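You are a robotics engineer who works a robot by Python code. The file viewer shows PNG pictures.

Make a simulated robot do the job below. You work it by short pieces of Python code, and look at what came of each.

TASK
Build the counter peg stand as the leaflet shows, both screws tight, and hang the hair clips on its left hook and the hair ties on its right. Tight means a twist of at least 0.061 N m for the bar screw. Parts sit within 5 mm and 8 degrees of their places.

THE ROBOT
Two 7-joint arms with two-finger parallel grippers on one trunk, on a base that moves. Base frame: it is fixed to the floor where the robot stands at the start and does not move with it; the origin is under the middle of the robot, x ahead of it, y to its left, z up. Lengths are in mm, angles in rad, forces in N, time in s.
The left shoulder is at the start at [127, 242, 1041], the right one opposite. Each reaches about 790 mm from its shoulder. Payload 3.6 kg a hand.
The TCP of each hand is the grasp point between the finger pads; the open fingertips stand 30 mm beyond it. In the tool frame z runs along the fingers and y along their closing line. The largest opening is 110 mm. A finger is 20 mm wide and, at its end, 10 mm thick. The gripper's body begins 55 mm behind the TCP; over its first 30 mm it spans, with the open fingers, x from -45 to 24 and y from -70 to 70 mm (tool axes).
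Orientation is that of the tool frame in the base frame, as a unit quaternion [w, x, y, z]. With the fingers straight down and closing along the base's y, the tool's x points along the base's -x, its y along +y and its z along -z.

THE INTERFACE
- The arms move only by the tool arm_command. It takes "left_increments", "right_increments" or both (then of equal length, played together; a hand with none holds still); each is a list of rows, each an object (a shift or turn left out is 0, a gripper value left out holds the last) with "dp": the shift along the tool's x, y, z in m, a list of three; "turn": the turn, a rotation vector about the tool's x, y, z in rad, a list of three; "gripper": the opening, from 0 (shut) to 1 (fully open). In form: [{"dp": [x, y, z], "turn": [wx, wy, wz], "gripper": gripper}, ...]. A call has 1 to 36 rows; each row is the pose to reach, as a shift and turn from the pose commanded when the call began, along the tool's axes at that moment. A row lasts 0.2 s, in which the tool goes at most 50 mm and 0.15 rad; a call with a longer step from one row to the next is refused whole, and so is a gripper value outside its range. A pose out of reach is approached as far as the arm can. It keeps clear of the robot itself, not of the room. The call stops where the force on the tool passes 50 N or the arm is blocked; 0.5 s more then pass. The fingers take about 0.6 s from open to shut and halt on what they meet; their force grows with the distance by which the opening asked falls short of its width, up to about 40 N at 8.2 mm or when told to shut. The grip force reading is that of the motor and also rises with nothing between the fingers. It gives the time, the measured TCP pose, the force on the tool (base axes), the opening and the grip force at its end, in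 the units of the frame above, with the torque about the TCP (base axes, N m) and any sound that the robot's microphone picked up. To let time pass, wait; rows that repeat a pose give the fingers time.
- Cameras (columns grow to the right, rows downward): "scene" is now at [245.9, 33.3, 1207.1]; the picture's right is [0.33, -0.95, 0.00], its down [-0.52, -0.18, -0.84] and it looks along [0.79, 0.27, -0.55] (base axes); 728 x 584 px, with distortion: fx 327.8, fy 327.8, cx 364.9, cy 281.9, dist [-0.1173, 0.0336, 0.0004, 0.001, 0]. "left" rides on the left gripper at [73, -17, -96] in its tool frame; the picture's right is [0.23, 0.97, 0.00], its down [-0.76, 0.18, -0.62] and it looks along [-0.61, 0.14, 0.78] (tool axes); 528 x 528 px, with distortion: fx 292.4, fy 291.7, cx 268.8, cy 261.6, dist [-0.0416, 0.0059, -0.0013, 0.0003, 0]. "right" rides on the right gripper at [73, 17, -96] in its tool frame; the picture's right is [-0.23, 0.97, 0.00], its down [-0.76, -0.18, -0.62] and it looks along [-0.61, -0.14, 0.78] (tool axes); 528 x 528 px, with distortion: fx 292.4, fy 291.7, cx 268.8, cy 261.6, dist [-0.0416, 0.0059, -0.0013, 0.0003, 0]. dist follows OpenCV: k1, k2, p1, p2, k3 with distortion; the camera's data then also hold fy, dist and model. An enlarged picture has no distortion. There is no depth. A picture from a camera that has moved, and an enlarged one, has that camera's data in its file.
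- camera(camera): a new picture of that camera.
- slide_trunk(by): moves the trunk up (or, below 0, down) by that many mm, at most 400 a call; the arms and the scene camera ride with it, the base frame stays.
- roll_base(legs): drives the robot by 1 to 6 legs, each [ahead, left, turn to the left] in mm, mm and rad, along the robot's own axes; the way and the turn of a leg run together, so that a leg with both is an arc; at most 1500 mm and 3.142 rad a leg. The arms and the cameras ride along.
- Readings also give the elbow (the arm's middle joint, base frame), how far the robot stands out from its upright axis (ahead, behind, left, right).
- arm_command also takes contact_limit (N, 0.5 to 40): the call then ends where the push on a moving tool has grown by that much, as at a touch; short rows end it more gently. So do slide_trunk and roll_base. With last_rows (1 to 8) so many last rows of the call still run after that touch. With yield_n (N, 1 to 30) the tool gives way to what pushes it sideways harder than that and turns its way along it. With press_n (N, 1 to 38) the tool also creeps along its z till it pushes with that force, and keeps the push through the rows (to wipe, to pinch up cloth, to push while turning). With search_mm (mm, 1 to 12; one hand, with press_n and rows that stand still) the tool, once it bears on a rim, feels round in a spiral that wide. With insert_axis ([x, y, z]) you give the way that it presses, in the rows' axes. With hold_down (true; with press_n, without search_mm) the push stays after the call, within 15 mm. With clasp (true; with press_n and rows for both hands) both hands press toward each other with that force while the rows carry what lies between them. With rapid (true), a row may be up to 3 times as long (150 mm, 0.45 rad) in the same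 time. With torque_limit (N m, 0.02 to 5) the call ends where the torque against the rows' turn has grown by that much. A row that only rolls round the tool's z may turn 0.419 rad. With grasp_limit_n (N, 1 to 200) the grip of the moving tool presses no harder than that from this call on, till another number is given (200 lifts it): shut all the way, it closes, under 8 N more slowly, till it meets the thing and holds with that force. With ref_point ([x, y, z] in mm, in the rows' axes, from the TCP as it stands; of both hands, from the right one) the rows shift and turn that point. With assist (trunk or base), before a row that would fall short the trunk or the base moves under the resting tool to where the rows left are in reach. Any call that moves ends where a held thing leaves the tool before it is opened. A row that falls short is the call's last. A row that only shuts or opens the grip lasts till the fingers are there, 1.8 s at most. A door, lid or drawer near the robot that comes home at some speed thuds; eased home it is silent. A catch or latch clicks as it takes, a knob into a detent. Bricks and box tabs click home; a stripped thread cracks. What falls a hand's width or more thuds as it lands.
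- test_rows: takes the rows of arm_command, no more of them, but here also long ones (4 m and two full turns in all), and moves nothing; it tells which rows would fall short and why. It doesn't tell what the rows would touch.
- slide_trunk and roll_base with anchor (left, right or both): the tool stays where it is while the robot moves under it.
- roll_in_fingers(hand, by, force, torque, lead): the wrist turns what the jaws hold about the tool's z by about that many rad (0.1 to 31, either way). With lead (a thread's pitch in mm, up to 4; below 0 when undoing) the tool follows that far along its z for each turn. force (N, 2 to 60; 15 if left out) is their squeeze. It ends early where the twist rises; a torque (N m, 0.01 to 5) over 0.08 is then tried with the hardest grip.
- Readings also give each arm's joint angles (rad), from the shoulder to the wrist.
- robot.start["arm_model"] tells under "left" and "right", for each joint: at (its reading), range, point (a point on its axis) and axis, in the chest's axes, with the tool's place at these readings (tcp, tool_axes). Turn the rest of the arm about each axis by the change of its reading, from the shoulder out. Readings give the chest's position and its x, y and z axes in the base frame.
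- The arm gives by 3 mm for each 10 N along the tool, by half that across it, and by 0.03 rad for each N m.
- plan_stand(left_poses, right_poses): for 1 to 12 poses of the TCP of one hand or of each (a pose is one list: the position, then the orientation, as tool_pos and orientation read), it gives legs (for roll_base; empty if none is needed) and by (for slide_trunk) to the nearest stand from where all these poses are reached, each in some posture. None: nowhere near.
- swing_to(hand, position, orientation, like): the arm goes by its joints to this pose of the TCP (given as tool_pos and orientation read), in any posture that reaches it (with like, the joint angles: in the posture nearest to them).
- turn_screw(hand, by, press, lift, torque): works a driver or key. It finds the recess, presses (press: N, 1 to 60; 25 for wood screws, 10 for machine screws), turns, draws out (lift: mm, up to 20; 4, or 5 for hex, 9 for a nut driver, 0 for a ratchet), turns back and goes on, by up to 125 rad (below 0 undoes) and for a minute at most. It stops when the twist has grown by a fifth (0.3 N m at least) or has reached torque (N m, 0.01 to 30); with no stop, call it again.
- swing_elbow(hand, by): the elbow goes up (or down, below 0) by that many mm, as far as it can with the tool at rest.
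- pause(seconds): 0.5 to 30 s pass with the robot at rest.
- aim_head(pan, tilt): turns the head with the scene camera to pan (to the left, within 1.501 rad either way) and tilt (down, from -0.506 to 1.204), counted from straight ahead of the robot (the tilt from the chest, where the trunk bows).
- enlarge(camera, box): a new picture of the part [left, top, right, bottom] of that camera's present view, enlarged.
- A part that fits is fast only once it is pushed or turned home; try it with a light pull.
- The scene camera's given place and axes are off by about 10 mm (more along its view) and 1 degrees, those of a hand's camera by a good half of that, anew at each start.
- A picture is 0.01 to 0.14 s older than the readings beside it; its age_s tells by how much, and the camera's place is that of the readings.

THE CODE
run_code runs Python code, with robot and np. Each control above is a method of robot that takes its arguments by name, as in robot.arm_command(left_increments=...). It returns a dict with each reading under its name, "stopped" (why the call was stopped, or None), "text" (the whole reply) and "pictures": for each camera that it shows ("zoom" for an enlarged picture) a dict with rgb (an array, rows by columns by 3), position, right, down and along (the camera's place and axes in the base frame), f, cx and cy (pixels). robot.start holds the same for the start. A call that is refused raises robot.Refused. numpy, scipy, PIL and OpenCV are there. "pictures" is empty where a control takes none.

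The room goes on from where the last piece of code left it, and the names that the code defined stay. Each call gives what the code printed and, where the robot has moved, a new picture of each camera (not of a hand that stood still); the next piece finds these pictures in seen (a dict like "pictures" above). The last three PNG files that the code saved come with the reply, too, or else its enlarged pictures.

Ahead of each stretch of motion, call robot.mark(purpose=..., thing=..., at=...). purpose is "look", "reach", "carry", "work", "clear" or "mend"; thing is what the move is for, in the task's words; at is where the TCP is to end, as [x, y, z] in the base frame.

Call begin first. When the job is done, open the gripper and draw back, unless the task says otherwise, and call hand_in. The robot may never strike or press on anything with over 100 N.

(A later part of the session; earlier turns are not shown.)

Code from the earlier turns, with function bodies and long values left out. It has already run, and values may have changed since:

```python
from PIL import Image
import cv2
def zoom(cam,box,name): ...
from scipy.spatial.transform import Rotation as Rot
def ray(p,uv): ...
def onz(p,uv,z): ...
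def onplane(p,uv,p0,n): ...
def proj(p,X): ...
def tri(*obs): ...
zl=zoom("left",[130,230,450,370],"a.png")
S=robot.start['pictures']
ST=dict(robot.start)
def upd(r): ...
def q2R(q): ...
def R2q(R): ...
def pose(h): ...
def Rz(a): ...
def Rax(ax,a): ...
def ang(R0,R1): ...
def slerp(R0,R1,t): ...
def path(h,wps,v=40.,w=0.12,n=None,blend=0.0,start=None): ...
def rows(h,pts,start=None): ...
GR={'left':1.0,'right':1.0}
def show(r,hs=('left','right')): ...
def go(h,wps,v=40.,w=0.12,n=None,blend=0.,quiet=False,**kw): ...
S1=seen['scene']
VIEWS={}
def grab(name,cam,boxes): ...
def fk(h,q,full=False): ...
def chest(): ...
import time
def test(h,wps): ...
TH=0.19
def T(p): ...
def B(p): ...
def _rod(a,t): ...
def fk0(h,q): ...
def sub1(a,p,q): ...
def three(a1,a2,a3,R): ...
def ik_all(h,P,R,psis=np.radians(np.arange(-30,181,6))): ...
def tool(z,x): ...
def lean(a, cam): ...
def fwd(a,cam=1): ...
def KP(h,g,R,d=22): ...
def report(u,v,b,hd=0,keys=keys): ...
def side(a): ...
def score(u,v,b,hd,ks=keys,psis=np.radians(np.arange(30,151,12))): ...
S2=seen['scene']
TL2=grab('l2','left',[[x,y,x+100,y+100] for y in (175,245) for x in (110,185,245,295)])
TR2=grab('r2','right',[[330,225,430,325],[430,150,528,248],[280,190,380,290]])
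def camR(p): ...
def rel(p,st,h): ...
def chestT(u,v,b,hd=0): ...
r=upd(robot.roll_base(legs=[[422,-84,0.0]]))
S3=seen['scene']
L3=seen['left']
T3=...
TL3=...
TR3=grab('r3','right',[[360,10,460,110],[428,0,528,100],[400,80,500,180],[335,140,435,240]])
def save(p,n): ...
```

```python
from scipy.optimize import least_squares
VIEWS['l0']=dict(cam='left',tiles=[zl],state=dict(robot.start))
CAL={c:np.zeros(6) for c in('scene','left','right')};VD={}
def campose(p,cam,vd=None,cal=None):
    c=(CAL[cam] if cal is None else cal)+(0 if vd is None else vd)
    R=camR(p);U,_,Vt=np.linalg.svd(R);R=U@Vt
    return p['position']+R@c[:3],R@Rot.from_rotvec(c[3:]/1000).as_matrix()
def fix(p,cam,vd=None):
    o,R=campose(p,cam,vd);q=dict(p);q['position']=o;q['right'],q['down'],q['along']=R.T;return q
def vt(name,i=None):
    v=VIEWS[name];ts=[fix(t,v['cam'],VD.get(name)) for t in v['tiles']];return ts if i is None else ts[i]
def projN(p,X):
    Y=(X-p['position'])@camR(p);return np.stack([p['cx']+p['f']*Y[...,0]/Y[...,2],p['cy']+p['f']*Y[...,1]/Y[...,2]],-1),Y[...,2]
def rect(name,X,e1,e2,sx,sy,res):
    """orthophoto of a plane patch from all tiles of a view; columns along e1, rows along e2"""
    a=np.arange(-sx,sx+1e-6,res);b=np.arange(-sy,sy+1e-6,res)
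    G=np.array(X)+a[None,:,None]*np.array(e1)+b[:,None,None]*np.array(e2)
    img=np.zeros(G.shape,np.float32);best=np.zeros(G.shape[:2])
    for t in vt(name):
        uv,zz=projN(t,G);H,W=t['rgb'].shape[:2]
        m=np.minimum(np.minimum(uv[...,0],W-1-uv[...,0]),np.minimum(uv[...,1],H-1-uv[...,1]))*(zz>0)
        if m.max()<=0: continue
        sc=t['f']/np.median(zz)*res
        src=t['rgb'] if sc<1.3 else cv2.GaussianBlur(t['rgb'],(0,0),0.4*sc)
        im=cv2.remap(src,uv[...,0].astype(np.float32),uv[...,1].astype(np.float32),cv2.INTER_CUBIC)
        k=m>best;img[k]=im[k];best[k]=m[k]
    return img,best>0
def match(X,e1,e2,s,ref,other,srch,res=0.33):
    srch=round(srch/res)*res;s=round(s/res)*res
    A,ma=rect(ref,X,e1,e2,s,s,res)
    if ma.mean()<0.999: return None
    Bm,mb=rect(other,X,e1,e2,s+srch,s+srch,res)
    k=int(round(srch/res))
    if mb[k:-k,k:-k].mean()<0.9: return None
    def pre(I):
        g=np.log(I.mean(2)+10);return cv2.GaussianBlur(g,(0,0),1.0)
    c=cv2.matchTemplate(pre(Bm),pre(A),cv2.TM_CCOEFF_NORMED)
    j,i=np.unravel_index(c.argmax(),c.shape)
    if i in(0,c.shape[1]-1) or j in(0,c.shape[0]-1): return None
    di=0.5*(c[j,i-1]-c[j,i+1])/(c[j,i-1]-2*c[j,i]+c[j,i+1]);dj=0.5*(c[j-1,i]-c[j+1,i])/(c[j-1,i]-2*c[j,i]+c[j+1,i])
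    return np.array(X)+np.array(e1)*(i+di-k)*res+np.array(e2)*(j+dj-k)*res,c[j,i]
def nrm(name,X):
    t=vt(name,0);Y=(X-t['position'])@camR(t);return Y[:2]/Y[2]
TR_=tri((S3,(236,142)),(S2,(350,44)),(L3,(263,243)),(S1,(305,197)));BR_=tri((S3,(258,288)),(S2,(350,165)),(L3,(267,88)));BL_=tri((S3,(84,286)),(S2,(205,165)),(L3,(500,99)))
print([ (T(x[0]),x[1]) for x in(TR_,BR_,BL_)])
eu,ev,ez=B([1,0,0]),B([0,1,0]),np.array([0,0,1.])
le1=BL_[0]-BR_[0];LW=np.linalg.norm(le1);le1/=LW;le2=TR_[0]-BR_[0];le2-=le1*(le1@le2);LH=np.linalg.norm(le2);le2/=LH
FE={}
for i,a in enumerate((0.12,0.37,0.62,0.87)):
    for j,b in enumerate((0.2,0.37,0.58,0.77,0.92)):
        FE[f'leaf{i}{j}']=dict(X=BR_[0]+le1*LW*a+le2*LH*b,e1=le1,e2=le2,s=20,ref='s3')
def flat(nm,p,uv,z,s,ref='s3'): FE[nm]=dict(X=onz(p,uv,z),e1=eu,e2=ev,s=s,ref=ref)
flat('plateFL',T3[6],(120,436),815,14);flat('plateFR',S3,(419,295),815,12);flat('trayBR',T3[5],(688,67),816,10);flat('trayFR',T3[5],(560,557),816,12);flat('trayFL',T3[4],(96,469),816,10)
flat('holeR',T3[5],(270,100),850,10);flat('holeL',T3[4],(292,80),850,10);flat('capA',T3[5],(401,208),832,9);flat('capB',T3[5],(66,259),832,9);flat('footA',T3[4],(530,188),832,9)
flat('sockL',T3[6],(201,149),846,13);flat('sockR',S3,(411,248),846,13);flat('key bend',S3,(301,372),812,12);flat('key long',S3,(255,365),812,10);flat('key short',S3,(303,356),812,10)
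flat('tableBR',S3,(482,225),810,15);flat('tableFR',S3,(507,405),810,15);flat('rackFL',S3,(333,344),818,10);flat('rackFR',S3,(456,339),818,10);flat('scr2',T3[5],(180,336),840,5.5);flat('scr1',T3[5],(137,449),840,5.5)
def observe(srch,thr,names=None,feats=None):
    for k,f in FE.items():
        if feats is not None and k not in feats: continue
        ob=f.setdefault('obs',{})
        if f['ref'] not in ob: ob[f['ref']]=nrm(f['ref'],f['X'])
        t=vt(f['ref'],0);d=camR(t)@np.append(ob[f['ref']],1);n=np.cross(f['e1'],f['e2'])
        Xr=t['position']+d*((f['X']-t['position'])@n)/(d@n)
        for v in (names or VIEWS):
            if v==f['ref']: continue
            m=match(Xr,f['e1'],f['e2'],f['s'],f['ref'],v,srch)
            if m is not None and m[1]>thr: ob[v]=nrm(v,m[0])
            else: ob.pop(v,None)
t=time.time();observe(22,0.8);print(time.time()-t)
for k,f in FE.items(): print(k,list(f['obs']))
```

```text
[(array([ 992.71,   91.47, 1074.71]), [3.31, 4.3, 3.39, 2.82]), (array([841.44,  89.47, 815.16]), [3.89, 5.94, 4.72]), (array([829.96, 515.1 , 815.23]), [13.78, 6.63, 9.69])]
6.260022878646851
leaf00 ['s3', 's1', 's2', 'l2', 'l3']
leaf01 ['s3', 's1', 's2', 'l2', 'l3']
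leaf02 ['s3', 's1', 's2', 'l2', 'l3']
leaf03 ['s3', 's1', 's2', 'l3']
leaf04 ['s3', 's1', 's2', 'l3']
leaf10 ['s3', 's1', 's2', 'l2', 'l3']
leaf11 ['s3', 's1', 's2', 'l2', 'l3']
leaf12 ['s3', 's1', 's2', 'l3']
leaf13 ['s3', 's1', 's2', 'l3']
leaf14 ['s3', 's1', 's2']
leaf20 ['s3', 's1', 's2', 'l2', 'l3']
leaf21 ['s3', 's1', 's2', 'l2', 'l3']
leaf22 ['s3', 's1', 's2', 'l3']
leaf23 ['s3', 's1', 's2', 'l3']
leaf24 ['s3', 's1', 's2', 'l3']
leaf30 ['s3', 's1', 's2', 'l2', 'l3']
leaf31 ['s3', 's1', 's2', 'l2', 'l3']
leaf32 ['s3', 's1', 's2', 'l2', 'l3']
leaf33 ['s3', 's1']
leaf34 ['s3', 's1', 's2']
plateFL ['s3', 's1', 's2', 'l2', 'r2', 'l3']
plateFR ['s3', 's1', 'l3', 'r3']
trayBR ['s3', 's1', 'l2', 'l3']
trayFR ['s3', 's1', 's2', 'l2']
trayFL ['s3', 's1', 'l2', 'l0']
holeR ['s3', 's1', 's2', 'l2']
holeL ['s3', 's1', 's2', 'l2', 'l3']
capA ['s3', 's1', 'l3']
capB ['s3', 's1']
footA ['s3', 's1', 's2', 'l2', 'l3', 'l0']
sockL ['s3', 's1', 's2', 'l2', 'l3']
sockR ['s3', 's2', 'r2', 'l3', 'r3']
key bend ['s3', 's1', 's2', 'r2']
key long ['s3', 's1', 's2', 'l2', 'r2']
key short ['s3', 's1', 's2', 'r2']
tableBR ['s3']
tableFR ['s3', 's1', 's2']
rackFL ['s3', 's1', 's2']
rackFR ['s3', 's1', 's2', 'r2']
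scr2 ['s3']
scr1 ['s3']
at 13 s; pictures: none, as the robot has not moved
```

```python
from scipy.sparse import lil_matrix
PRI={'scene':np.array([7,7,12,14,14,14.]),'left':np.array([4,4,7,9,9,9.]),'right':np.array([4,4,7,9,9,9.])}
VPRI=np.array([0.8,0.8,0.8,1.5,1.5,1.5])
EXTRA=[]
def ba(verbose=True,sig=0.0004):
    fs=[k for k,f in FE.items() if len(f.get('obs',{}))>=2];vs=[v for v in VIEWS if any(v in FE[k]['obs'] for k in fs)];cs=list(CAL)
    x0=np.concatenate([CAL[c] for c in cs]+[VD.get(v,np.zeros(6)) for v in vs]+[FE[k]['X'] for k in fs])
    ob=[(vs.index(v),i,xy) for i,k in enumerate(fs) for v,xy in FE[k]['obs'].items()]
    vi=np.array([o[0] for o in ob]);fi=np.array([o[1] for o in ob]);xy=np.array([o[2] for o in ob]);sg=np.array([FE[fs[i]].get('sig',sig) for i in fi])[:,None]
    def un(x): return x[:18].reshape(3,6),x[18:18+6*len(vs)].reshape(-1,6),x[18+6*len(vs):].reshape(-1,3)
    def f(x,raw=False):
        C,V,X=un(x);ps=[campose(VIEWS[v]['tiles'][0],None,V[i],C[cs.index(VIEWS[v]['cam'])]) for i,v in enumerate(vs)]
        O=np.array([p[0] for p in ps])[vi];R=np.array([p[1] for p in ps])[vi]
        Y=np.einsum('ni,nij->nj',X[fi]-O,R);e=(Y[:,:2]/Y[:,2:]-xy)/sg
        if raw: return e*sg*Y[:,2:]
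        n=np.linalg.norm(e,axis=1,keepdims=True)+1e-9;e=e/n*np.sqrt(4*np.log1p(n*n/4))
        ex=[np.atleast_1d(g(dict(zip(cs,C)),dict(zip(fs,X)))) for g in EXTRA]
        return np.concatenate([e.ravel(),(C/np.array([PRI[c] for c in cs])).ravel(),(V/VPRI).ravel()]+ex)
    r=least_squares(f,x0,max_nfev=60)
    C,V,X=un(r.x);cov=np.linalg.pinv(r.jac.T@r.jac);sd=np.sqrt(np.diag(cov))
    for i,c in enumerate(cs): CAL[c]=C[i].copy()
    for i,v in enumerate(vs): VD[v]=V[i].copy()
    for i,k in enumerate(fs): FE[k]['X']=X[i].copy();FE[k]['sd']=sd[18+6*len(vs)+3*i:][:3]
    e=np.linalg.norm(f(r.x,True),axis=1)
    print('cost',round(r.cost,1),'n',len(ob),'median mm',np.median(e).round(2))
    for i,c in enumerate(cs): print(c,C[i],sd[6*i:6*i+6])
    if verbose:
        for i,v in enumerate(vs): print(v,V[i])
        print('bad',[(fs[fi[i]],vs[vi[i]],round(e[i],1)) for i in range(len(e)) if e[i]>1.0])
for k,f in FE.items():
    if len(f['obs'])>=2:
        A=np.zeros((3,3));b=np.zeros(3)
        for v,xy in f['obs'].items():
            t=vt(v,0);d=camR(t)@np.append(xy,1);d/=np.linalg.norm(d);M=np.eye(3)-np.outer(d,d);A+=M;b+=M@t['position']
        f['X']=np.linalg.solve(A,b)
ba()
def refit_leaf():
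    Xs=np.array([f['X'] for k,f in FE.items() if k.startswith('leaf') and len(f['obs'])>2]);n=np.linalg.svd(Xs-Xs.mean(0))[2][2]
    for k,f in FE.items():
        if k.startswith('leaf'):
            f['e1']=le1-n*(n@le1);f['e1']/=np.linalg.norm(f['e1']);f['e2']=np.cross(n,f['e1'])
    print('leaf normal',T(n),(Xs-Xs.mean(0))@n)
refit_leaf();observe(6,0.8);ba();refit_leaf()
for k,f in FE.items():
    if not k.startswith('leaf'): print(k,T(f['X']),f.get('sd'),list(f['obs']))
```

```text
cost 193.6 n 161 median mm 0.11
scene [  1.49   0.5    5.27  10.46 -11.29  -4.67] [2.9  1.67 1.92 2.29 2.17 1.87]
left [ 0.52 -0.08 -2.26  3.18  6.73 -5.82] [2.88 1.68 1.92 2.3  2.4  1.93]
right [  0.35  -1.58   5.95   1.72 -10.11   6.41] [2.82 2.45 2.54 3.24 3.72 2.53]
s1 [-0.09 -0.12  0.12 -0.62  0.32 -0.08]
s2 [ 0.15 -0.03 -0.27  0.12 -0.39 -0.01]
l2 [ 0.24 -0.24  0.71  0.32  0.15  1.25]
r2 [ 0.12 -0.17 -0.03  0.32  0.08  0.07]
s3 [-0.04  0.16  0.17  0.62 -0.06  0.03]
l3 [ 0.07  0.36 -0.3  -0.14  0.29 -1.03]
r3 [-0.1   0.11  0.11 -0.27 -0.36  0.1 ]
l0 [-0.29 -0.13 -0.45 -0.09 -0.25 -0.38]
bad [('leaf02', 's3', np.float64(11.7)), ('leaf02', 's1', np.float64(6.8)), ('leaf02', 'l2', np.float64(1.3)), ('leaf02', 'l3', np.float64(24.2)), ('leaf12', 's1', np.float64(4.9)), ('leaf12', 's2', np.float64(4.5)), ('leaf32', 's3', np.float64(5.9)), ('leaf32', 's1', np.float64(1.9)), ('leaf32', 's2', np.float64(2.7)), ('leaf32', 'l2', np.float64(14.0)), ('plateFL', 's1', np.float64(1.1)), ('plateFL', 's2', np.float64(1.1)), ('plateFR', 's3', np.float64(9.0)), ('plateFR', 'r3', np.float64(16.4)), ('trayBR', 'l2', np.float64(1.5)), ('trayBR', 'l3', np.float64(21.3)), ('sockR', 'r2', np.float64(1.6)), ('tableFR', 's2', np.float64(18.9))]
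leaf normal [-0.86 -0.03  0.5 ] [  3.99   4.18 -25.85   4.21   4.18   2.22   2.2    1.23   2.41   2.51   0.5    0.66   0.55   0.94   0.72  -1.1   -1.19  -1.3   -1.07]
cost 112.1 n 158 median mm 0.08
scene [  1.34   0.28   5.36  10.5  -10.99  -4.63] [2.87 1.66 1.9  2.23 2.16 1.86]
left [ 0.64  0.14 -2.26  3.17  6.34 -5.81] [2.84 1.66 1.91 2.27 2.38 1.92]
right [ 0.08 -2.1   6.68  0.99 -9.2   6.82] [2.78 2.3  2.37 2.96 3.47 2.42]
s1 [-0.05 -0.13  0.15 -0.7   0.31 -0.08]
s2 [ 0.13 -0.04 -0.13  0.22 -0.42 -0.06]
l2 [ 0.28 -0.25  0.68  0.27  0.14  1.28]
r2 [ 0.06 -0.17 -0.16  0.39  0.06  0.26]
s3 [-0.06  0.18  0.    0.6  -0.01  0.09]
l3 [ 0.05  0.35 -0.25 -0.08  0.29 -1.18]
r3 [-0.05  0.09  0.25 -0.36 -0.31 -0.07]
l0 [-0.31 -0.1  -0.47 -0.1  -0.26 -0.26]
bad [('leaf02', 'l3', np.float64(3.7)), ('leaf12', 's1', np.float64(4.2)), ('leaf12', 's2', np.float64(3.0)), ('leaf12', 'l3', np.float64(1.2)), ('leaf32', 's2', np.float64(3.0)), ('leaf32', 'l2', np.float64(1.4)), ('leaf32', 'l3', np.float64(5.5)), ('plateFL', 's1', np.float64(1.1)), ('plateFL', 's2', np.float64(1.1)), ('plateFR', 's3', np.float64(4.6)), ('trayBR', 'l2', np.float64(1.6)), ('trayFR', 's2', np.float64(1.1)), ('capB', 'l3', np.float64(1.7)), ('sockR', 'r2', np.float64(1.2)), ('tableFR', 's2', np.float64(2.0))]
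leaf normal [ 0.87  0.01 -0.5 ] [-0.13 -0.18 -0.13 -0.03 -0.06 -0.03  1.03 -0.08 -0.09  0.05 -0.07  0.   -0.17  0.07  0.11  0.07 -0.49  0.12]
plateFL [834.85  24.49 819.39] [1.93 3.07 1.95] ['s3', 's1', 's2', 'l2', 'r2', 'l3']
plateFR [ 841.65 -247.68  833.83] [2.72 3.09 2.27] ['s3', 's1']
trayBR [822.64 111.43 820.3 ] [1.97 3.08 2.03] ['s3', 's1', 'l2']
trayFR [633.06 108.72 817.27] [1.88 3.02 1.91] ['s3', 's1', 's2', 'l2']
trayFL [627.51 514.33 817.73] [2.04 3.24 2.31] ['s3', 's1', 'l2', 'l0', 's2']
holeR [779.4  244.   859.71] [1.93 3.05 2.02] ['s3', 's1', 's2', 'l2']
holeL [775.41 484.51 859.76] [2.03 3.16 2.3 ] ['s3', 's1', 's2', 'l2', 'l3']
capA [747.86 192.73 841.1 ] [1.9  3.04 1.98] ['s3', 's1', 'l3']
capB [720.14 306.94 841.53] [1.94 3.08 2.07] ['s3', 's1', 'l3']
footA [742.34 381.37 841.76] [1.97 3.1  2.16] ['s3', 's1', 's2', 'l2', 'l3', 'l0']
sockL [938.4    6.17 855.1 ] [1.96 3.07 1.97] ['s3', 's1', 's2', 'l2', 'l3']
sockR [ 944.32 -233.31  854.41] [2.   3.09 1.94] ['s3', 's2', 'r2', 'l3', 'r3']
key bend [666.75 -29.09 819.42] [1.86 3.01 1.84] ['s3', 's1', 's2', 'r2']
key long [672.78  62.68 819.43] [1.87 3.02 1.88] ['s3', 's1', 's2', 'l2', 'r2']
key short [697.99 -28.3  820.56] [1.87 3.02 1.86] ['s3', 's1', 's2', 'r2']
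tableBR [1050.75 -426.44  810.  ] None ['s3']
tableFR [ 628.49 -414.46  818.15] [1.95 3.09 1.96] ['s3', 's1', 's2']
rackFL [727.16 -83.75 818.26] [1.9  3.03 1.87] ['s3', 's1', 's2']
rackFR [ 752.04 -326.67  819.6 ] [1.95 3.06 1.9 ] ['s3', 's1', 's2', 'r2', 'r3']
scr2 [690.11 249.63 840.  ] None ['s3']
scr1 [650.   249.06 840.  ] None ['s3']
at 13 s; pictures: none, as the robot has not moved
```

```python
for k in('leaf02','leaf12','leaf32','plateFR','tableFR','capB'): FE.pop(k)
def ortho(view,c,su,sv,res=0.25,grid=10,gain=1.0,gamma=1.0):
    """plan view at table coords c; image up=+u, left=+v"""
    img,m=rect(view,B(c),-ev,-eu,sv,su,res)
    img=(255*np.clip(img*gain/255,0,1)**gamma).astype(np.uint8).copy();H,W=img.shape[:2]
    if grid:
        for v in np.arange(np.ceil((c[1]-sv)/grid)*grid,c[1]+sv,grid):
            x=int(round((c[1]+sv-v)/res));cv2.line(img,(x,0),(x,8),(255,255,0),1)
            if round(v/grid)%2==0: cv2.putText(img,'%d'%v,(x-12,20),0,0.38,(255,255,0),1)
            for u in np.arange(np.ceil((c[0]-su)/grid)*grid,c[0]+su,grid):
                y=int(round((c[0]+su-u)/res))
                if y<H and x<W: img[y,x]=(0,255,255)
        for u in np.arange(np.ceil((c[0]-su)/grid)*grid,c[0]+su,grid):
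            y=int(round((c[0]+su-u)/res));cv2.line(img,(0,y),(8,y),(255,255,0),1);cv2.putText(img,'%d'%u,(10,y+4),0,0.38,(255,255,0),1)
    return img
save(np.vstack([ortho(v,[735,260,841.3],40,160,0.3) for v in('s3','l3','l2')]),'a.png')
save(np.vstack([np.hstack([ortho(v,c,22,22,0.125,5,gain=2.5) for v in vs]) for c,vs in(([938,6,855],('s3','l3','s2')),([944,-233,855],('s3','l3','r3')))]),'b.png')
f1=zoom('left',[50,165,170,305],'x.png');f2=zoom('left',[345,220,465,360],'x.png')
save(np.hstack([f1['rgb'],f2['rgb']]),'c.png');print(f1['rgb'].shape)
```

```text
(528, 528, 3)
at 13 s; pictures: b.png, x.png, c.png
```

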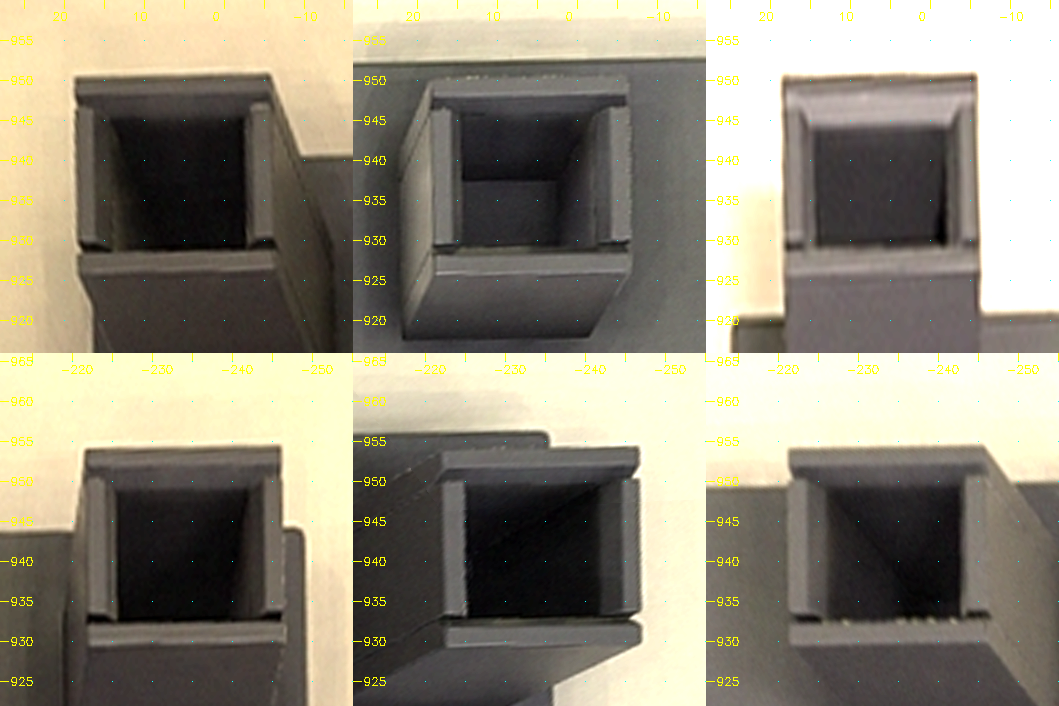

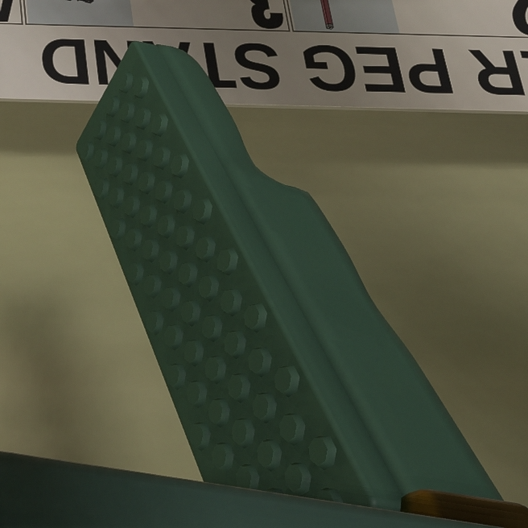

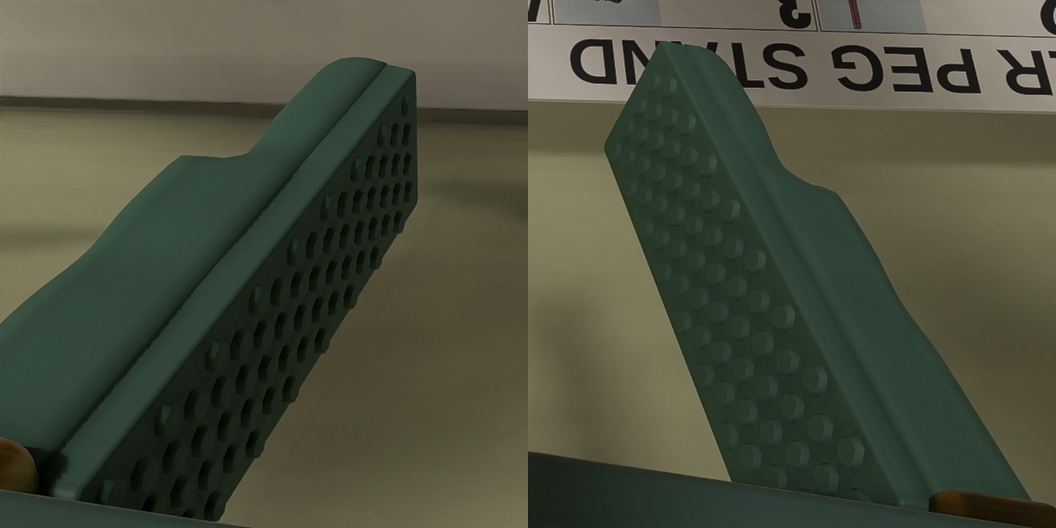

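```python
def intool(p,h,cam=None,vd=None,st=None):
    st=st or ST;P,R=np.array(st[h+'_tool_pos']),q2R(st[h+'_orientation']);q=fix(p,cam or h,vd)
    q['position']=R.T@(q['position']-P)
    for k in('right','down','along'): q[k]=R.T@q[k]
    return q
a=intool(f1,'left');b=intool(f2,'left');print(a['position'],camR(a))
for p,uv,y in[(a,(416,70),-55),(a,(417,205),-55),(b,(130,41),55),(b,(76,148),55)]:
    print(uv,onplane(p,uv,[0,y,0],[0,1,0]),onplane(p,uv,[0,0,30],[0,0,1]))
for p,uv in[(a,(328,62)),(a,(248,154)),(a,(182,156)),(a,(78,260)),(a,(0,322)),(b,(197,57)),(b,(255,168)),(b,(308,193)),(b,(378,310)),(b,(500,500))]:
    print(uv,onplane(p,uv,[10,0,0],[1,0,0]))
save(np.vstack([ortho(v,[735,260,841.3],40,160,0.3) for v in('s3','l3','l2')]),'a.png')
```

```text
[ 73.5  -15.97 -96.51] [[ 0.23 -0.76 -0.6 ]
 [ 0.97  0.18  0.15]
 [-0.   -0.62  0.78]]
(416, 70) [ 10.69 -55.    25.59] [  8.42 -56.41  30.  ]
(417, 205) [ -7.92 -55.    25.09] [-11.2  -56.58  30.  ]
(130, 41) [ 6.39 55.   32.79] [ 7.84 53.47 30.  ]
(76, 148) [-12.6   55.    31.85] [-11.35  53.98  30.  ]
(328, 62) [ 10.   -64.59  24.24]
(248, 154) [ 10.   -63.89   1.46]
(182, 156) [ 10.   -68.9   -1.21]
(78, 260) [ 10.   -68.56 -19.82]
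(0, 322) [ 10.   -69.36 -28.96]
(197, 57) [10.   60.85 25.38]
(255, 168) [10.   59.75  1.31]
(308, 193) [10.   65.31 -1.69]
(378, 310) [ 10.    64.91 -20.23]
(500, 500) [ 10.    65.33 -42.43]
at 13 s; pictures: a.png
```

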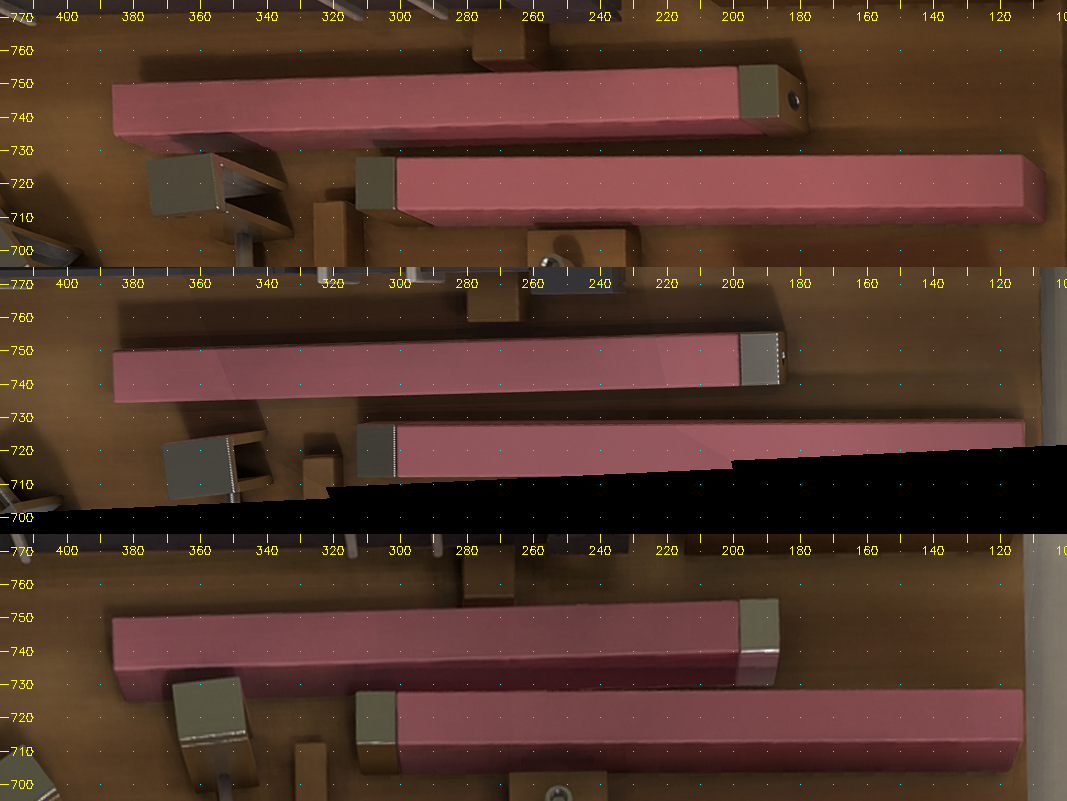

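```python
MOUNT={'left':np.array([73,-17,-96.]),'right':np.array([73,17,-96.])}
for nm,p,st,h in[('l0',zl,robot.start,'left'),('l2',TL2[0],VIEWS['l2']['state'],'left'),('l3',TL3[0],VIEWS['l3']['state'],'left'),('r0',S['right'],robot.start,'right'),('r2',TR2[0],VIEWS['r2']['state'],'right'),('r3',TR3[0],VIEWS['r3']['state'],'right')]:
    P,R=np.array(st[h+'_tool_pos']),q2R(st[h+'_orientation'])
    Pf,Rf=fk(h,st[h+'_joint angles']);cR=np.array(st['chest axes']).T;Pf=st['chest position']+cR@Pf;Rf=cR@Rf
    print(nm,'cam in tool(read)',R.T@(p['position']-P),'cam in tool(FK)',Rf.T@(p['position']-Pf),'rot read',1000*Rot.from_matrix(R.T@camR(p)).as_rotvec(),'rot FK',1000*Rot.from_matrix(Rf.T@camR(p)).as_rotvec())
def tv(*obs):
    X,e=tri(*[(vt(v,i),uv) for v,i,uv in obs]);return T(X),e
print('header TL',tv(('s3',5,(238,421)),('l2',1,(240,191))))
print('header TR',tv(('s3',5,(471,431)),('l2',1,(40,187))))
print('header BR',tv(('s3',5,(542,481)),('l2',1,(67,121))))
print('block',tv(('s3',5,(351,105)),('l2',1,(299,412))),tv(('s3',5,(624,117)),('l2',1,(75,409))))
print('scr1',tv(('s3',5,(137,449)),('l2',1,(392,146))),'scr2',tv(('s3',5,(180,336)),('l2',1,(391,233))))
print('postB foot bottom',tv(('s3',5,(603,325)),('l2',1,(72,239))),'top',tv(('s3',5,(590,311)),('l2',1,(64,256))))
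print('leaf TR',tv(('s3',1,(0,0)),('s3',1,(0,0))) if 0 else T(tri((fix(S3,'scene'),(236,142)),(fix(S2,'scene'),(350,44)),(fix(L3,'left'),(263,243)))[0]))
```

```text
l0 cam in tool(read) [ 71.64 -16.05 -94.61] cam in tool(FK) [ 70.31 -16.33 -94.13] rot read [-568.44 -447.39 1289.21] rot FK [-567.65 -447.78 1287.64]
l2 cam in tool(read) [ 70.94 -17.9  -95.67] cam in tool(FK) [ 70.72 -17.87 -95.81] rot read [-567.47 -447.82 1286.69] rot FK [-567.43 -448.15 1286.91]
l3 cam in tool(read) [ 72.09 -16.3  -94.66] cam in tool(FK) [ 71.27 -17.13 -95.79] rot read [-566.89 -451.18 1289.62] rot FK [-569.06 -451.34 1290.72]
r0 cam in tool(read) [ 72.7   18.1  -97.65] cam in tool(FK) [ 71.32  18.74 -96.27] rot read [-479.77 -602.79 1724.11] rot FK [-479.46 -601.61 1724.76]
r2 cam in tool(read) [ 73.85  18.54 -96.56] cam in tool(FK) [ 71.8   18.94 -97.51] rot read [-477.84 -601.66 1721.94] rot FK [-475.78 -601.47 1724.23]
r3 cam in tool(read) [ 73.84  17.25 -97.51] cam in tool(FK) [ 73.49  17.94 -98.93] rot read [-479.38 -602.84 1722.59] rot FK [-477.47 -600.23 1723.81]
header TL (array([655.41, 194.93, 882.91]), [0.01, 0.01])
header TR (array([657.04, 119.06, 883.38]), [0.02, 0.02])
header BR (array([656.91, 118.46, 827.09]), [0.61, 0.61])
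block (array([779.76, 214.44, 857.67]), [0.41, 0.41]) (array([783.51, 114.18, 855.25]), [0.51, 0.51])
scr1 (array([654.18, 251.9 , 843.  ]), [0.14, 0.14]) scr2 (array([693.96, 252.61, 843.74]), [0.12, 0.12])
postB foot bottom (array([714.55, 114.12, 824.21]), [0.49, 0.49]) top (array([714.46, 113.48, 838.73]), [0.38, 0.38])
leaf TR [ 988.64   97.25 1081.36]
at 13 s; pictures: none, as the robot has not moved
```

```python
# nominal camera pose in tool axes (mean of readings)
NOM={}
def setnom(h):
    vs=[v for v in VIEWS.values() if v['cam']==h]
    ps=[q2R(v['state'][h+'_orientation']).T@(v['tiles'][0]['position']-v['state'][h+'_tool_pos']) for v in vs]
    Rs=Rot.from_matrix([q2R(v['state'][h+'_orientation']).T@camR(v['tiles'][0]) for v in vs]).mean().as_matrix()
    NOM[h]=(np.mean(ps,0),Rs)
setnom('left');setnom('right');print(NOM)
def camtool(h,cal=None):
    c=CAL[h] if cal is None else cal;o,R=NOM[h];return o+R@c[:3],R@Rot.from_rotvec(c[3:]/1000).as_matrix()
FING=[((np.array(uv)-[p['cx'],p['cy']])/p['f'],np.array(t)) for p,uv,t in[(f1,(416,70),(9.6,-55)),(f1,(417,205),(-9.6,-55)),(f2,(130,41),(9.6,55)),(f2,(76,148),(-9.6,55))]]
def fing_res(C,X):
    o,R=camtool('left',C['left']);e=[]
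    for xy,t in FING:
        d=R@np.append(xy,1);e.append((o+d*(30-o[2])/d[2])[:2]-t)
    return np.ravel(e)/1.2
EXTRA[:]=[fing_res];ba(False);print(fing_res(CAL,None)*1.2,camtool('left')[0])
for k in('sockL','sockR','capA','holeR','holeL'): print(k,T(FE[k]['X']),FE[k]['sd'])
RT=Rz(TH)
def solve(h,P,R,wb=-1,psi=80):
    cp,cR=chest();s=ik_all(h,cR.T@(P-cp),cR.T@R,[np.radians(psi)]);s=s[(s[:,2]==wb)]
    return s[s[:,1].argmin()][3:] if len(s) else None
LEAF0=np.array([843,0,817.]);LEAFN=np.array([-0.867,0,0.5])
def leafd(p):
    p=T(p);up=np.array([0.5,0,0.867]);a=np.clip((p-LEAF0)@up,0,305);v=np.clip(p[1],92,520);return np.linalg.norm(p-(LEAF0+a*up+[0,v,0]))
def clear(h,q):
    cp,cR=chest();P,R,ax,pt=fk0(h,q);P=cp+cR@P;R=cR@R;pt=cp+pt@cR.T
    sp=[(pt[3]+(pt[5]-pt[3])*s,60) for s in np.linspace(0,1,6)]+[(P+R@np.array(x),r) for x,r in[((0,0,-140),55),((-10,45,-75),38),((-10,-45,-75),38),((73,-17,-100),35),((0,0,15),20)]]
    return min(leafd(p)-r for p,r in sp),min(p[2]-r for p,r in sp),T(P)
RB=RT@lean(25,1)
tipB=np.array([720.7,165,825.0+5.7]);PB=B(tipB)-RB[:,2]*30
pre=PB-RB[:,2]*70
for psi in(40,60,80,100): print(psi,solve('left',pre,RB,-1,psi))
q1=solve('left',pre,RB,-1,70)[:7];q0=np.array(ST['left_joint angles'])
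for s in np.linspace(0,1,11): print(round(s,1),clear('left',q0+(q1-q0)*s))
RBi=RT@Rz(0.0154)@fwd(25)
print(test('left',[(pre,RB),(PB,RB),(PB+[0,0,100],RB),(B([900,6,930]),RBi),(B([915,6,890]),RBi)])['text'])
```

```text
{'left': (array([ 71.56, -16.75, -94.98]), array([[ 0.23, -0.76, -0.61],
       [ 0.97,  0.18,  0.14],
       [-0.  , -0.62,  0.78]])), 'right': (array([ 73.85,  17.9 , -97.04]), array([[-0.23, -0.76, -0.61],
       [ 0.97, -0.18, -0.14],
       [-0.  , -0.62,  0.78]]))}
cost 41.0 n 139 median mm 0.08
scene [  0.01   1.73   5.16  10.65 -11.62  -4.34] [1.24 1.3  1.44 2.21 2.11 1.83]
left [ 2.39 -1.14 -2.55  3.35  6.63 -5.61] [0.71 0.59 1.22 2.27 2.34 1.88]
right [ 0.94 -3.56  6.43  1.66 -8.94  6.88] [2.07 2.1  2.01 2.93 3.31 2.36]
[ 0.14  0.03 -0.21 -0.09 -0.33 -0.34 -0.27  0.19] [ 74.52 -14.99 -96.27]
sockL [937.27   7.96 854.3 ] [1.41 1.3  1.49]
sockR [ 943.22 -231.67  853.48] [1.53 1.45 1.56]
capA [746.67 194.53 840.41] [1.24 1.19 1.45]
holeR [778.24 245.81 859.  ] [1.26 1.19 1.48]
holeL [774.24 486.42 859.17] [1.34 1.35 1.72]
40 [-0.33  0.48  0.58  1.93  1.9  -2.29 -0.74  0.57]
60 [-0.5   0.72  0.47  1.93  1.86 -1.87 -0.86  0.58]
80 [-0.67  0.98  0.38  1.93  1.87 -1.49 -0.96  0.48]
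100 [-0.89  1.23  0.37  1.93  1.92 -1.12 -1.08  0.26]
0.0 (np.float64(239.8524149692571), np.float64(1269.8558567349419), array([ 840.36,   97.36, 1304.86]))
0.1 (np.float64(212.6082896624623), np.float64(1239.433803263045), array([ 846.05,  118.59, 1274.4 ]))
0.2 (np.float64(185.9294892091402), np.float64(1205.5732020105677), array([ 848.89,  138.14, 1240.46]))
0.3 (np.float64(162.65860486932755), np.float64(1168.8398852087341), array([ 848.32,  155.74, 1203.59]))
0.4 (np.float64(146.05196036294737), np.float64(1129.8595857429077), array([ 843.86,  171.16, 1164.44]))
0.5 (np.float64(119.45391697528049), np.float64(1089.2986627496166), array([ 835.13,  184.2 , 1123.69]))
0.6 (np.float64(105.00978545579912), np.float64(1047.850482685408), array([ 821.85,  194.67, 1082.04]))
0.7 (np.float64(100.12051504037959), np.float64(1006.2276961217995), array([ 803.8 ,  202.42, 1040.22]))
0.8 (np.float64(100.51921481060543), np.float64(965.1595262185089), array([780.9 , 207.25, 998.98]))
0.9 (np.float64(106.23050465016158), np.float64(925.3921789537724), array([753.13, 208.95, 959.08]))
1.0 (np.float64(117.19044552867777), np.float64(887.6897442730699), array([720.63, 207.3 , 921.28]))
every row is in reach
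at 13 s; pictures: scene
```

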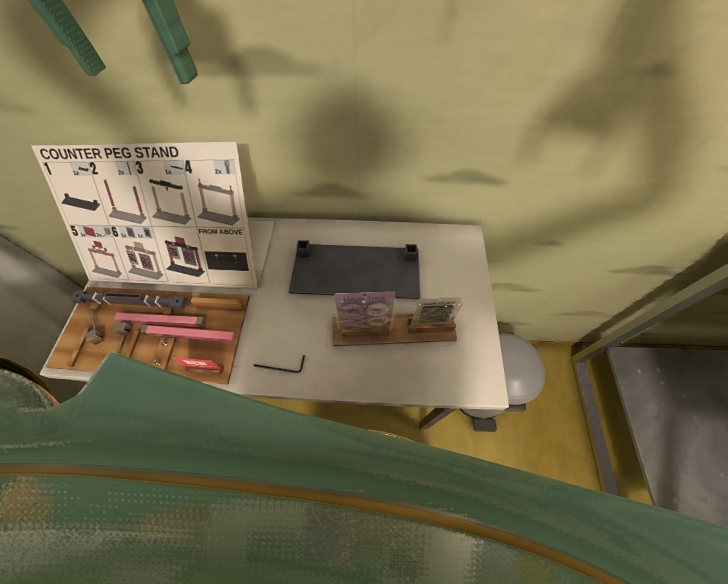

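```python
tipB=np.array([719.5,166.5,824.3+5.7]);PB=B(tipB)-RB[:,2]*30
pre=PB-RB[:,2]*95
q1=solve('left',pre,RB,-1,60)[:7]
robot.mark(purpose="reach",thing="front post",at=[float(x) for x in PB])
r=upd(robot.swing_to(hand='left',position=[float(x) for x in pre],orientation=R2q(RB),like=[float(x) for x in q1]));show(r,('left',));print(pre,R2q(RB),r['chest position'])
```

```text
stopped: None t 16.6
left [664.6, 351.8, 942.4] [0.167, 0.622, 0.753, -0.138] F [-0.4, 0.0, -0.9] T [-0.01, -0.04, 0.0] w 110.0 0.2 q [-0.552, 0.787, 0.52, 1.95, 1.934, -1.862, -0.855] el [360.8, 387.8, 1127.2]
[665.13 351.26 943.29] [0.16687332079418155, 0.6217484629839889, 0.7527169071406411, -0.13783831575000183] [442.0, -83.5, 1314.8]
at 17 s; pictures: scene, left
```

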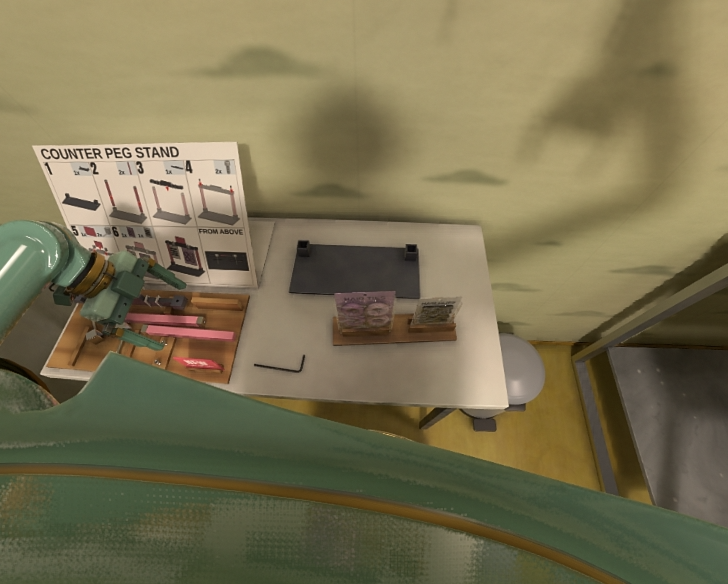

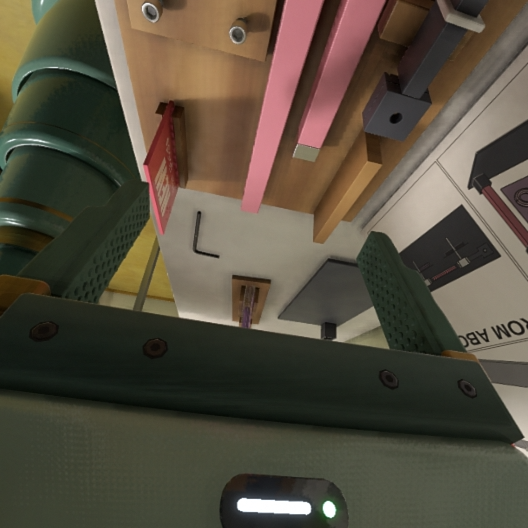

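```python
TL4=grab('l4','left',[[x,y,x+150,y+150] for y in (0,110,210) for x in (115,245,378)])
T4=grab('s4','scene',[[60,240,200,360]])
setnom('left')
FE['scr1'].update(X=B([653,253.7,842.3]),obs={},s=4.5);FE['scr2'].update(X=B([693,254.4,842.9]),obs={},s=4.5)
FE['footB']=dict(X=B([719.5,118,840.4]),e1=eu,e2=ev,s=9,ref='l2')
observe(4,0.7,feats=['scr1','scr2','footB'])
observe(7,0.75,names=['l4'])
print([k for k,f in FE.items() if 'l4' in f['obs']])
ba()
for k in('sockL','sockR','capA','holeR','holeL','scr1','scr2','footB'): print(k,T(FE[k]['X']),FE[k].get('sd'),list(FE[k]['obs']))
save(np.vstack([ortho(v,[735,190,840.4],35,100,0.2) for v in('s3','l4','l2')]),'a.png');save(T4[0],'b.png')
```

```text
['plateFL', 'trayBR', 'holeR', 'capA', 'key bend', 'key long', 'key short', 'rackFL']
cost 70.7 n 150 median mm 0.08
scene [ -0.28   1.71   4.52  11.24 -11.41  -5.56] [1.14 1.13 1.14 1.65 1.77 1.5 ]
left [ 2.72 -1.57 -3.2   2.7   5.29 -6.86] [0.59 0.54 0.92 1.49 1.7  1.57]
right [ 1.45 -3.06  5.47  1.38 -8.83  5.58] [1.97 2.04 1.72 2.78 3.02 2.16]
s1 [ 0.3  -0.51 -0.17 -0.49 -0.44  0.16]
s2 [ 0.11  0.16  0.22  0.08 -0.03 -0.07]
l2 [ 0.22 -0.29  0.8   0.28  0.67  1.27]
r2 [-0.01 -0.14 -0.17  0.23 -0.13  0.19]
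s3 [-0.44  0.38 -0.05  0.51  0.24 -0.16]
l3 [ 0.12  0.47 -0.65  0.29  1.61 -1.57]
r3 [ 0.07  0.02  0.24 -0.2  -0.11 -0.03]
l0 [-0.36  0.03 -0.66 -0.31 -0.23 -0.05]
l4 [ 0.51 -0.34  0.32 -0.15 -1.68  0.23]
s4 [ 0.03 -0.01  0.02  0.03  0.1   0.  ]
bad [('plateFL', 's2', np.float64(1.1)), ('trayBR', 's1', np.float64(1.7)), ('trayFR', 's2', np.float64(1.3)), ('sockR', 'r2', np.float64(1.2)), ('key bend', 'l4', np.float64(1.1)), ('key long', 'l4', np.float64(1.1)), ('key short', 'l4', np.float64(2.0))]
sockL [936.22   8.18 855.8 ] [0.89 0.98 1.07] ['s3', 's1', 's2', 'l2', 'l3']
sockR [ 942.55 -231.17  855.03] [1.04 1.15 1.15] ['s3', 's2', 'r2', 'l3', 'r3']
capA [745.37 194.09 841.97] [0.73 0.83 1.  ] ['s3', 's1', 'l3', 'l4']
holeR [777.01 245.48 860.37] [0.78 0.82 1.04] ['s3', 's1', 's2', 'l2', 'l4']
holeL [772.81 485.69 860.3 ] [0.94 1.01 1.22] ['s3', 's1', 's2', 'l2', 'l3']
scr1 [653.  253.7 842.3] None ['s3']
scr2 [691.68 253.24 845.03] [0.79 0.9  1.1 ] ['s3', 's1', 's4']
footB [719.5 118.  840.4] None ['l2']
at 17 s; pictures: a.png, b.png
```

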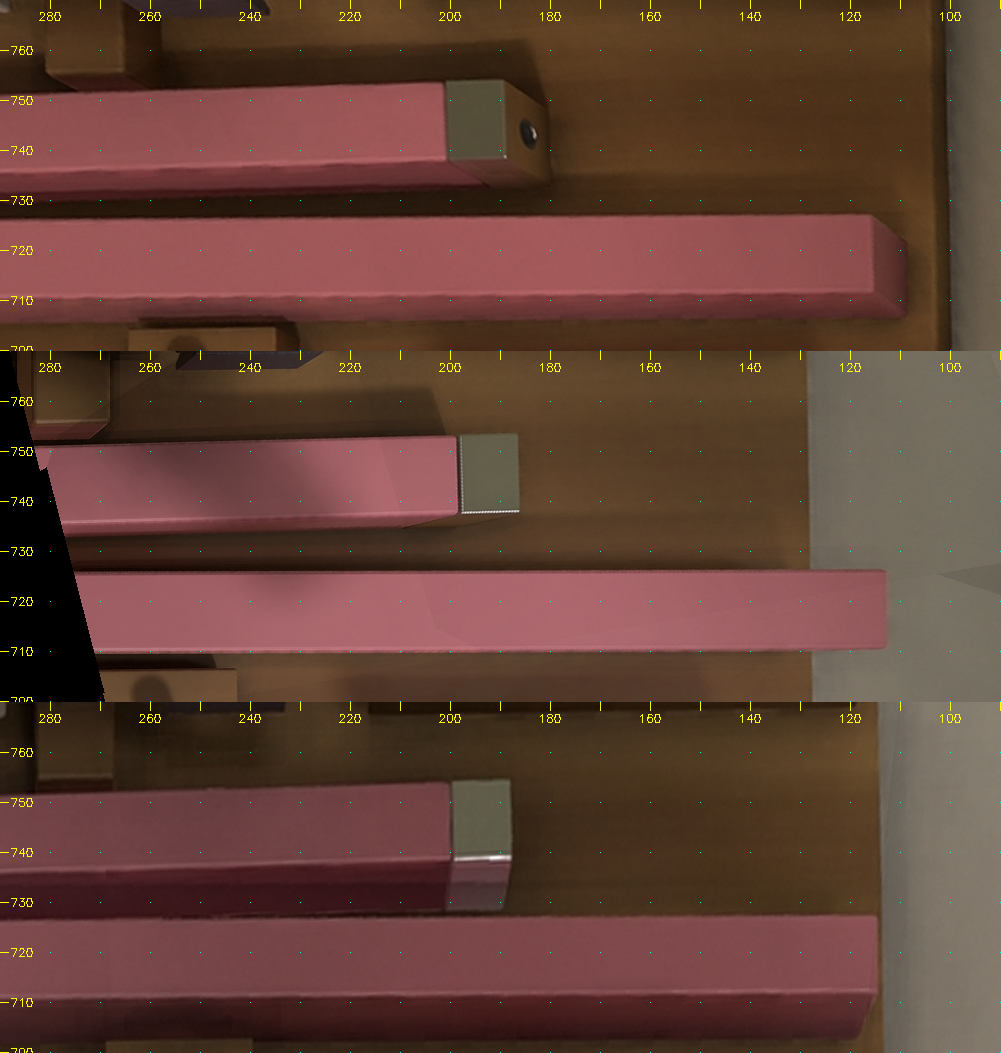

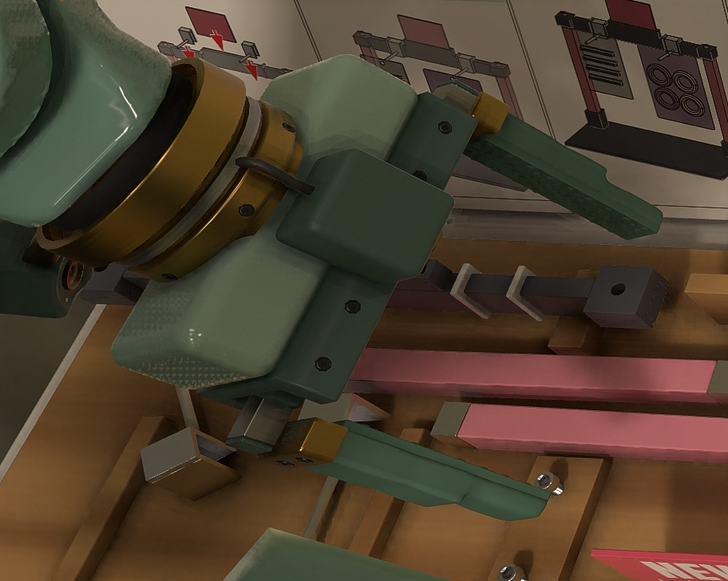

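```python
def tcp_view(name):
    v=VIEWS[name];t=vt(name,0);o,R=camtool(v['cam']);Rt=camR(t)@R.T;return t['position']-Rt@o,Rt
print(tcp_view('l4')[0],pose('left')[0],pre,1000*Rot.from_matrix(RB.T@tcp_view('l4')[1]).as_rotvec())
CMD={'left':(pre.copy(),RB.copy()),'right':pose('right')}
def go(h,wps,v=40.,w=0.12,n=None,blend=0.,quiet=False,tail=(),**kw):
    pts=path(h,wps,v,w,n,blend,start=CMD[h])
    for g in tail: pts.append((pts[-1][0],pts[-1][1],pts[-1][2] if g is None else g))
    r=upd(robot.arm_command(**{h+'_increments':rows(h,pts,CMD[h])},**kw))
    GR[h]=pts[-1][2]
    CMD[h]=(pts[-1][0].copy(),pts[-1][1].copy()) if (r['stopped'] is None and 'press_n' not in kw and 'yield_n' not in kw) else pose(h)
    if not quiet:
        show(r,(h,));print('  table',T(pose(h)[0]),'err',T(pose(h)[0]-pts[-1][0]),'rot mrad',1000*T(Rot.from_matrix(pose(h)[1]@pts[-1][1].T).as_rotvec()))
        ex=[l for l in r['text'].split('\n') if not any(l.startswith(k) for k in('clock','left_','right_','trunk travel','robot x','stands out','chest','head pan'))]
        if ex: print('  ',ex)
    return r
RB=RT@Rz(0.004)@lean(25,1)
tipB=np.array([718.4,165.5,826+6.0]);PB=B(tipB)-RB[:,2]*30
r=go('left',[(PB-RB[:,2]*35,RB,0.30),(PB,RB,0.30)],v=16,tail=(0.0,0.0))
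```

```text
[665.62 352.   942.58] [664.6 351.8 942.4] [665.13 351.26 943.29] [ 0.76 -1.76  0.91]
stopped: None t 19.1
left [672.7, 309.9, 859.6] [0.169, 0.618, 0.755, -0.139] F [0.5, -0.3, 0.9] T [0.01, 0.0, 0.01] w 14.9 39.9 q [-0.412, 0.606, 0.314, 1.831, 1.658, -1.759, -0.967] el [374.3, 343.4, 1075.5]
  table [719.12 177.28 859.6 ] err [ 0.77 -0.9   0.41] rot mrad [-4.92  0.97  4.68]
   ["left joints allow a turn about the tool's z of: [1.92, -4.014]"]
at 19 s; pictures: scene, left
```

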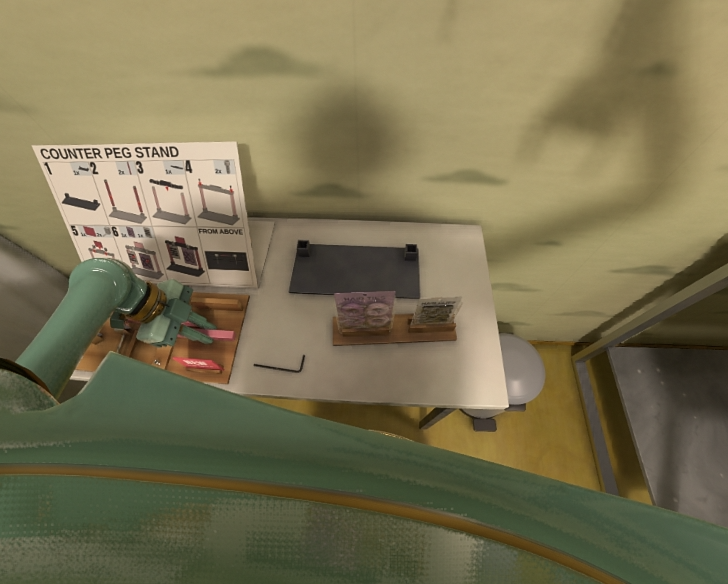

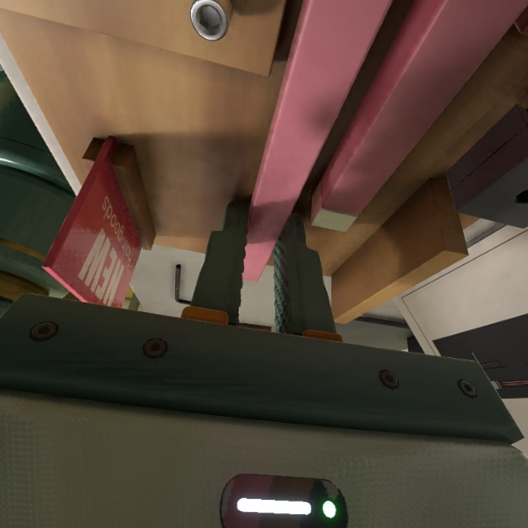

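```python
TL5=grab('l5','left',[[180,130,370,320],[150,0,340,190],[330,0,528,198],[30,120,230,320],[330,130,528,328]])
setnom('left')
observe(5,0.75,names=['l5']);print([k for k,f in FE.items() if 'l5' in f['obs']])
ba(False)
Pt,Rt=tcp_view('l5');print(T(Pt),T(pose('left')[0]),T(PB),1000*T(Rot.from_matrix(Rt@RB.T).as_rotvec()))
for k in('sockL','sockR','capA','holeR','holeL','scr2'): print(k,T(FE[k]['X']),FE[k].get('sd'),list(FE[k]['obs']))
zt=T(FE['capA']['X'])[2]
save(np.vstack([ortho(v,[730,190,zt],30,100,0.2) for v in('l4','l5')]),'a.png');save(TL5[0],'b.png')
```

```text
['key long']
cost 71.8 n 151 median mm 0.08
scene [ -0.25   1.84   4.57  11.13 -11.63  -5.33] [1.11 1.1  1.13 1.62 1.76 1.49]
left [ 2.78 -1.3  -3.13  3.01  5.61 -6.88] [0.58 0.54 0.91 1.48 1.69 1.57]
right [ 1.32 -3.25  5.66  1.45 -8.65  5.7 ] [1.96 2.04 1.7  2.76 3.02 2.16]
[719.49 178.28 860.  ] [719.12 177.28 859.6 ] [718.35 178.18 859.19] [-2.98  1.98  4.74]
sockL [936.31   8.34 855.44] [0.78 0.96 0.99] ['s3', 's1', 's2', 'l2', 'l3']
sockR [ 942.64 -231.1   854.61] [0.94 1.13 1.06] ['s3', 's2', 'r2', 'l3', 'r3']
capA [745.39 194.31 841.72] [0.64 0.81 0.92] ['s3', 's1', 'l3', 'l4']
holeR [777.03 245.7  860.15] [0.69 0.8  0.97] ['s3', 's1', 's2', 'l2', 'l4']
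holeL [772.82 485.99 860.15] [0.87 0.97 1.16] ['s3', 's1', 's2', 'l2', 'l3']
scr2 [691.68 253.48 844.8 ] [0.72 0.88 1.03] ['s3', 's1', 's4']
at 19 s; pictures: a.png, b.png
```

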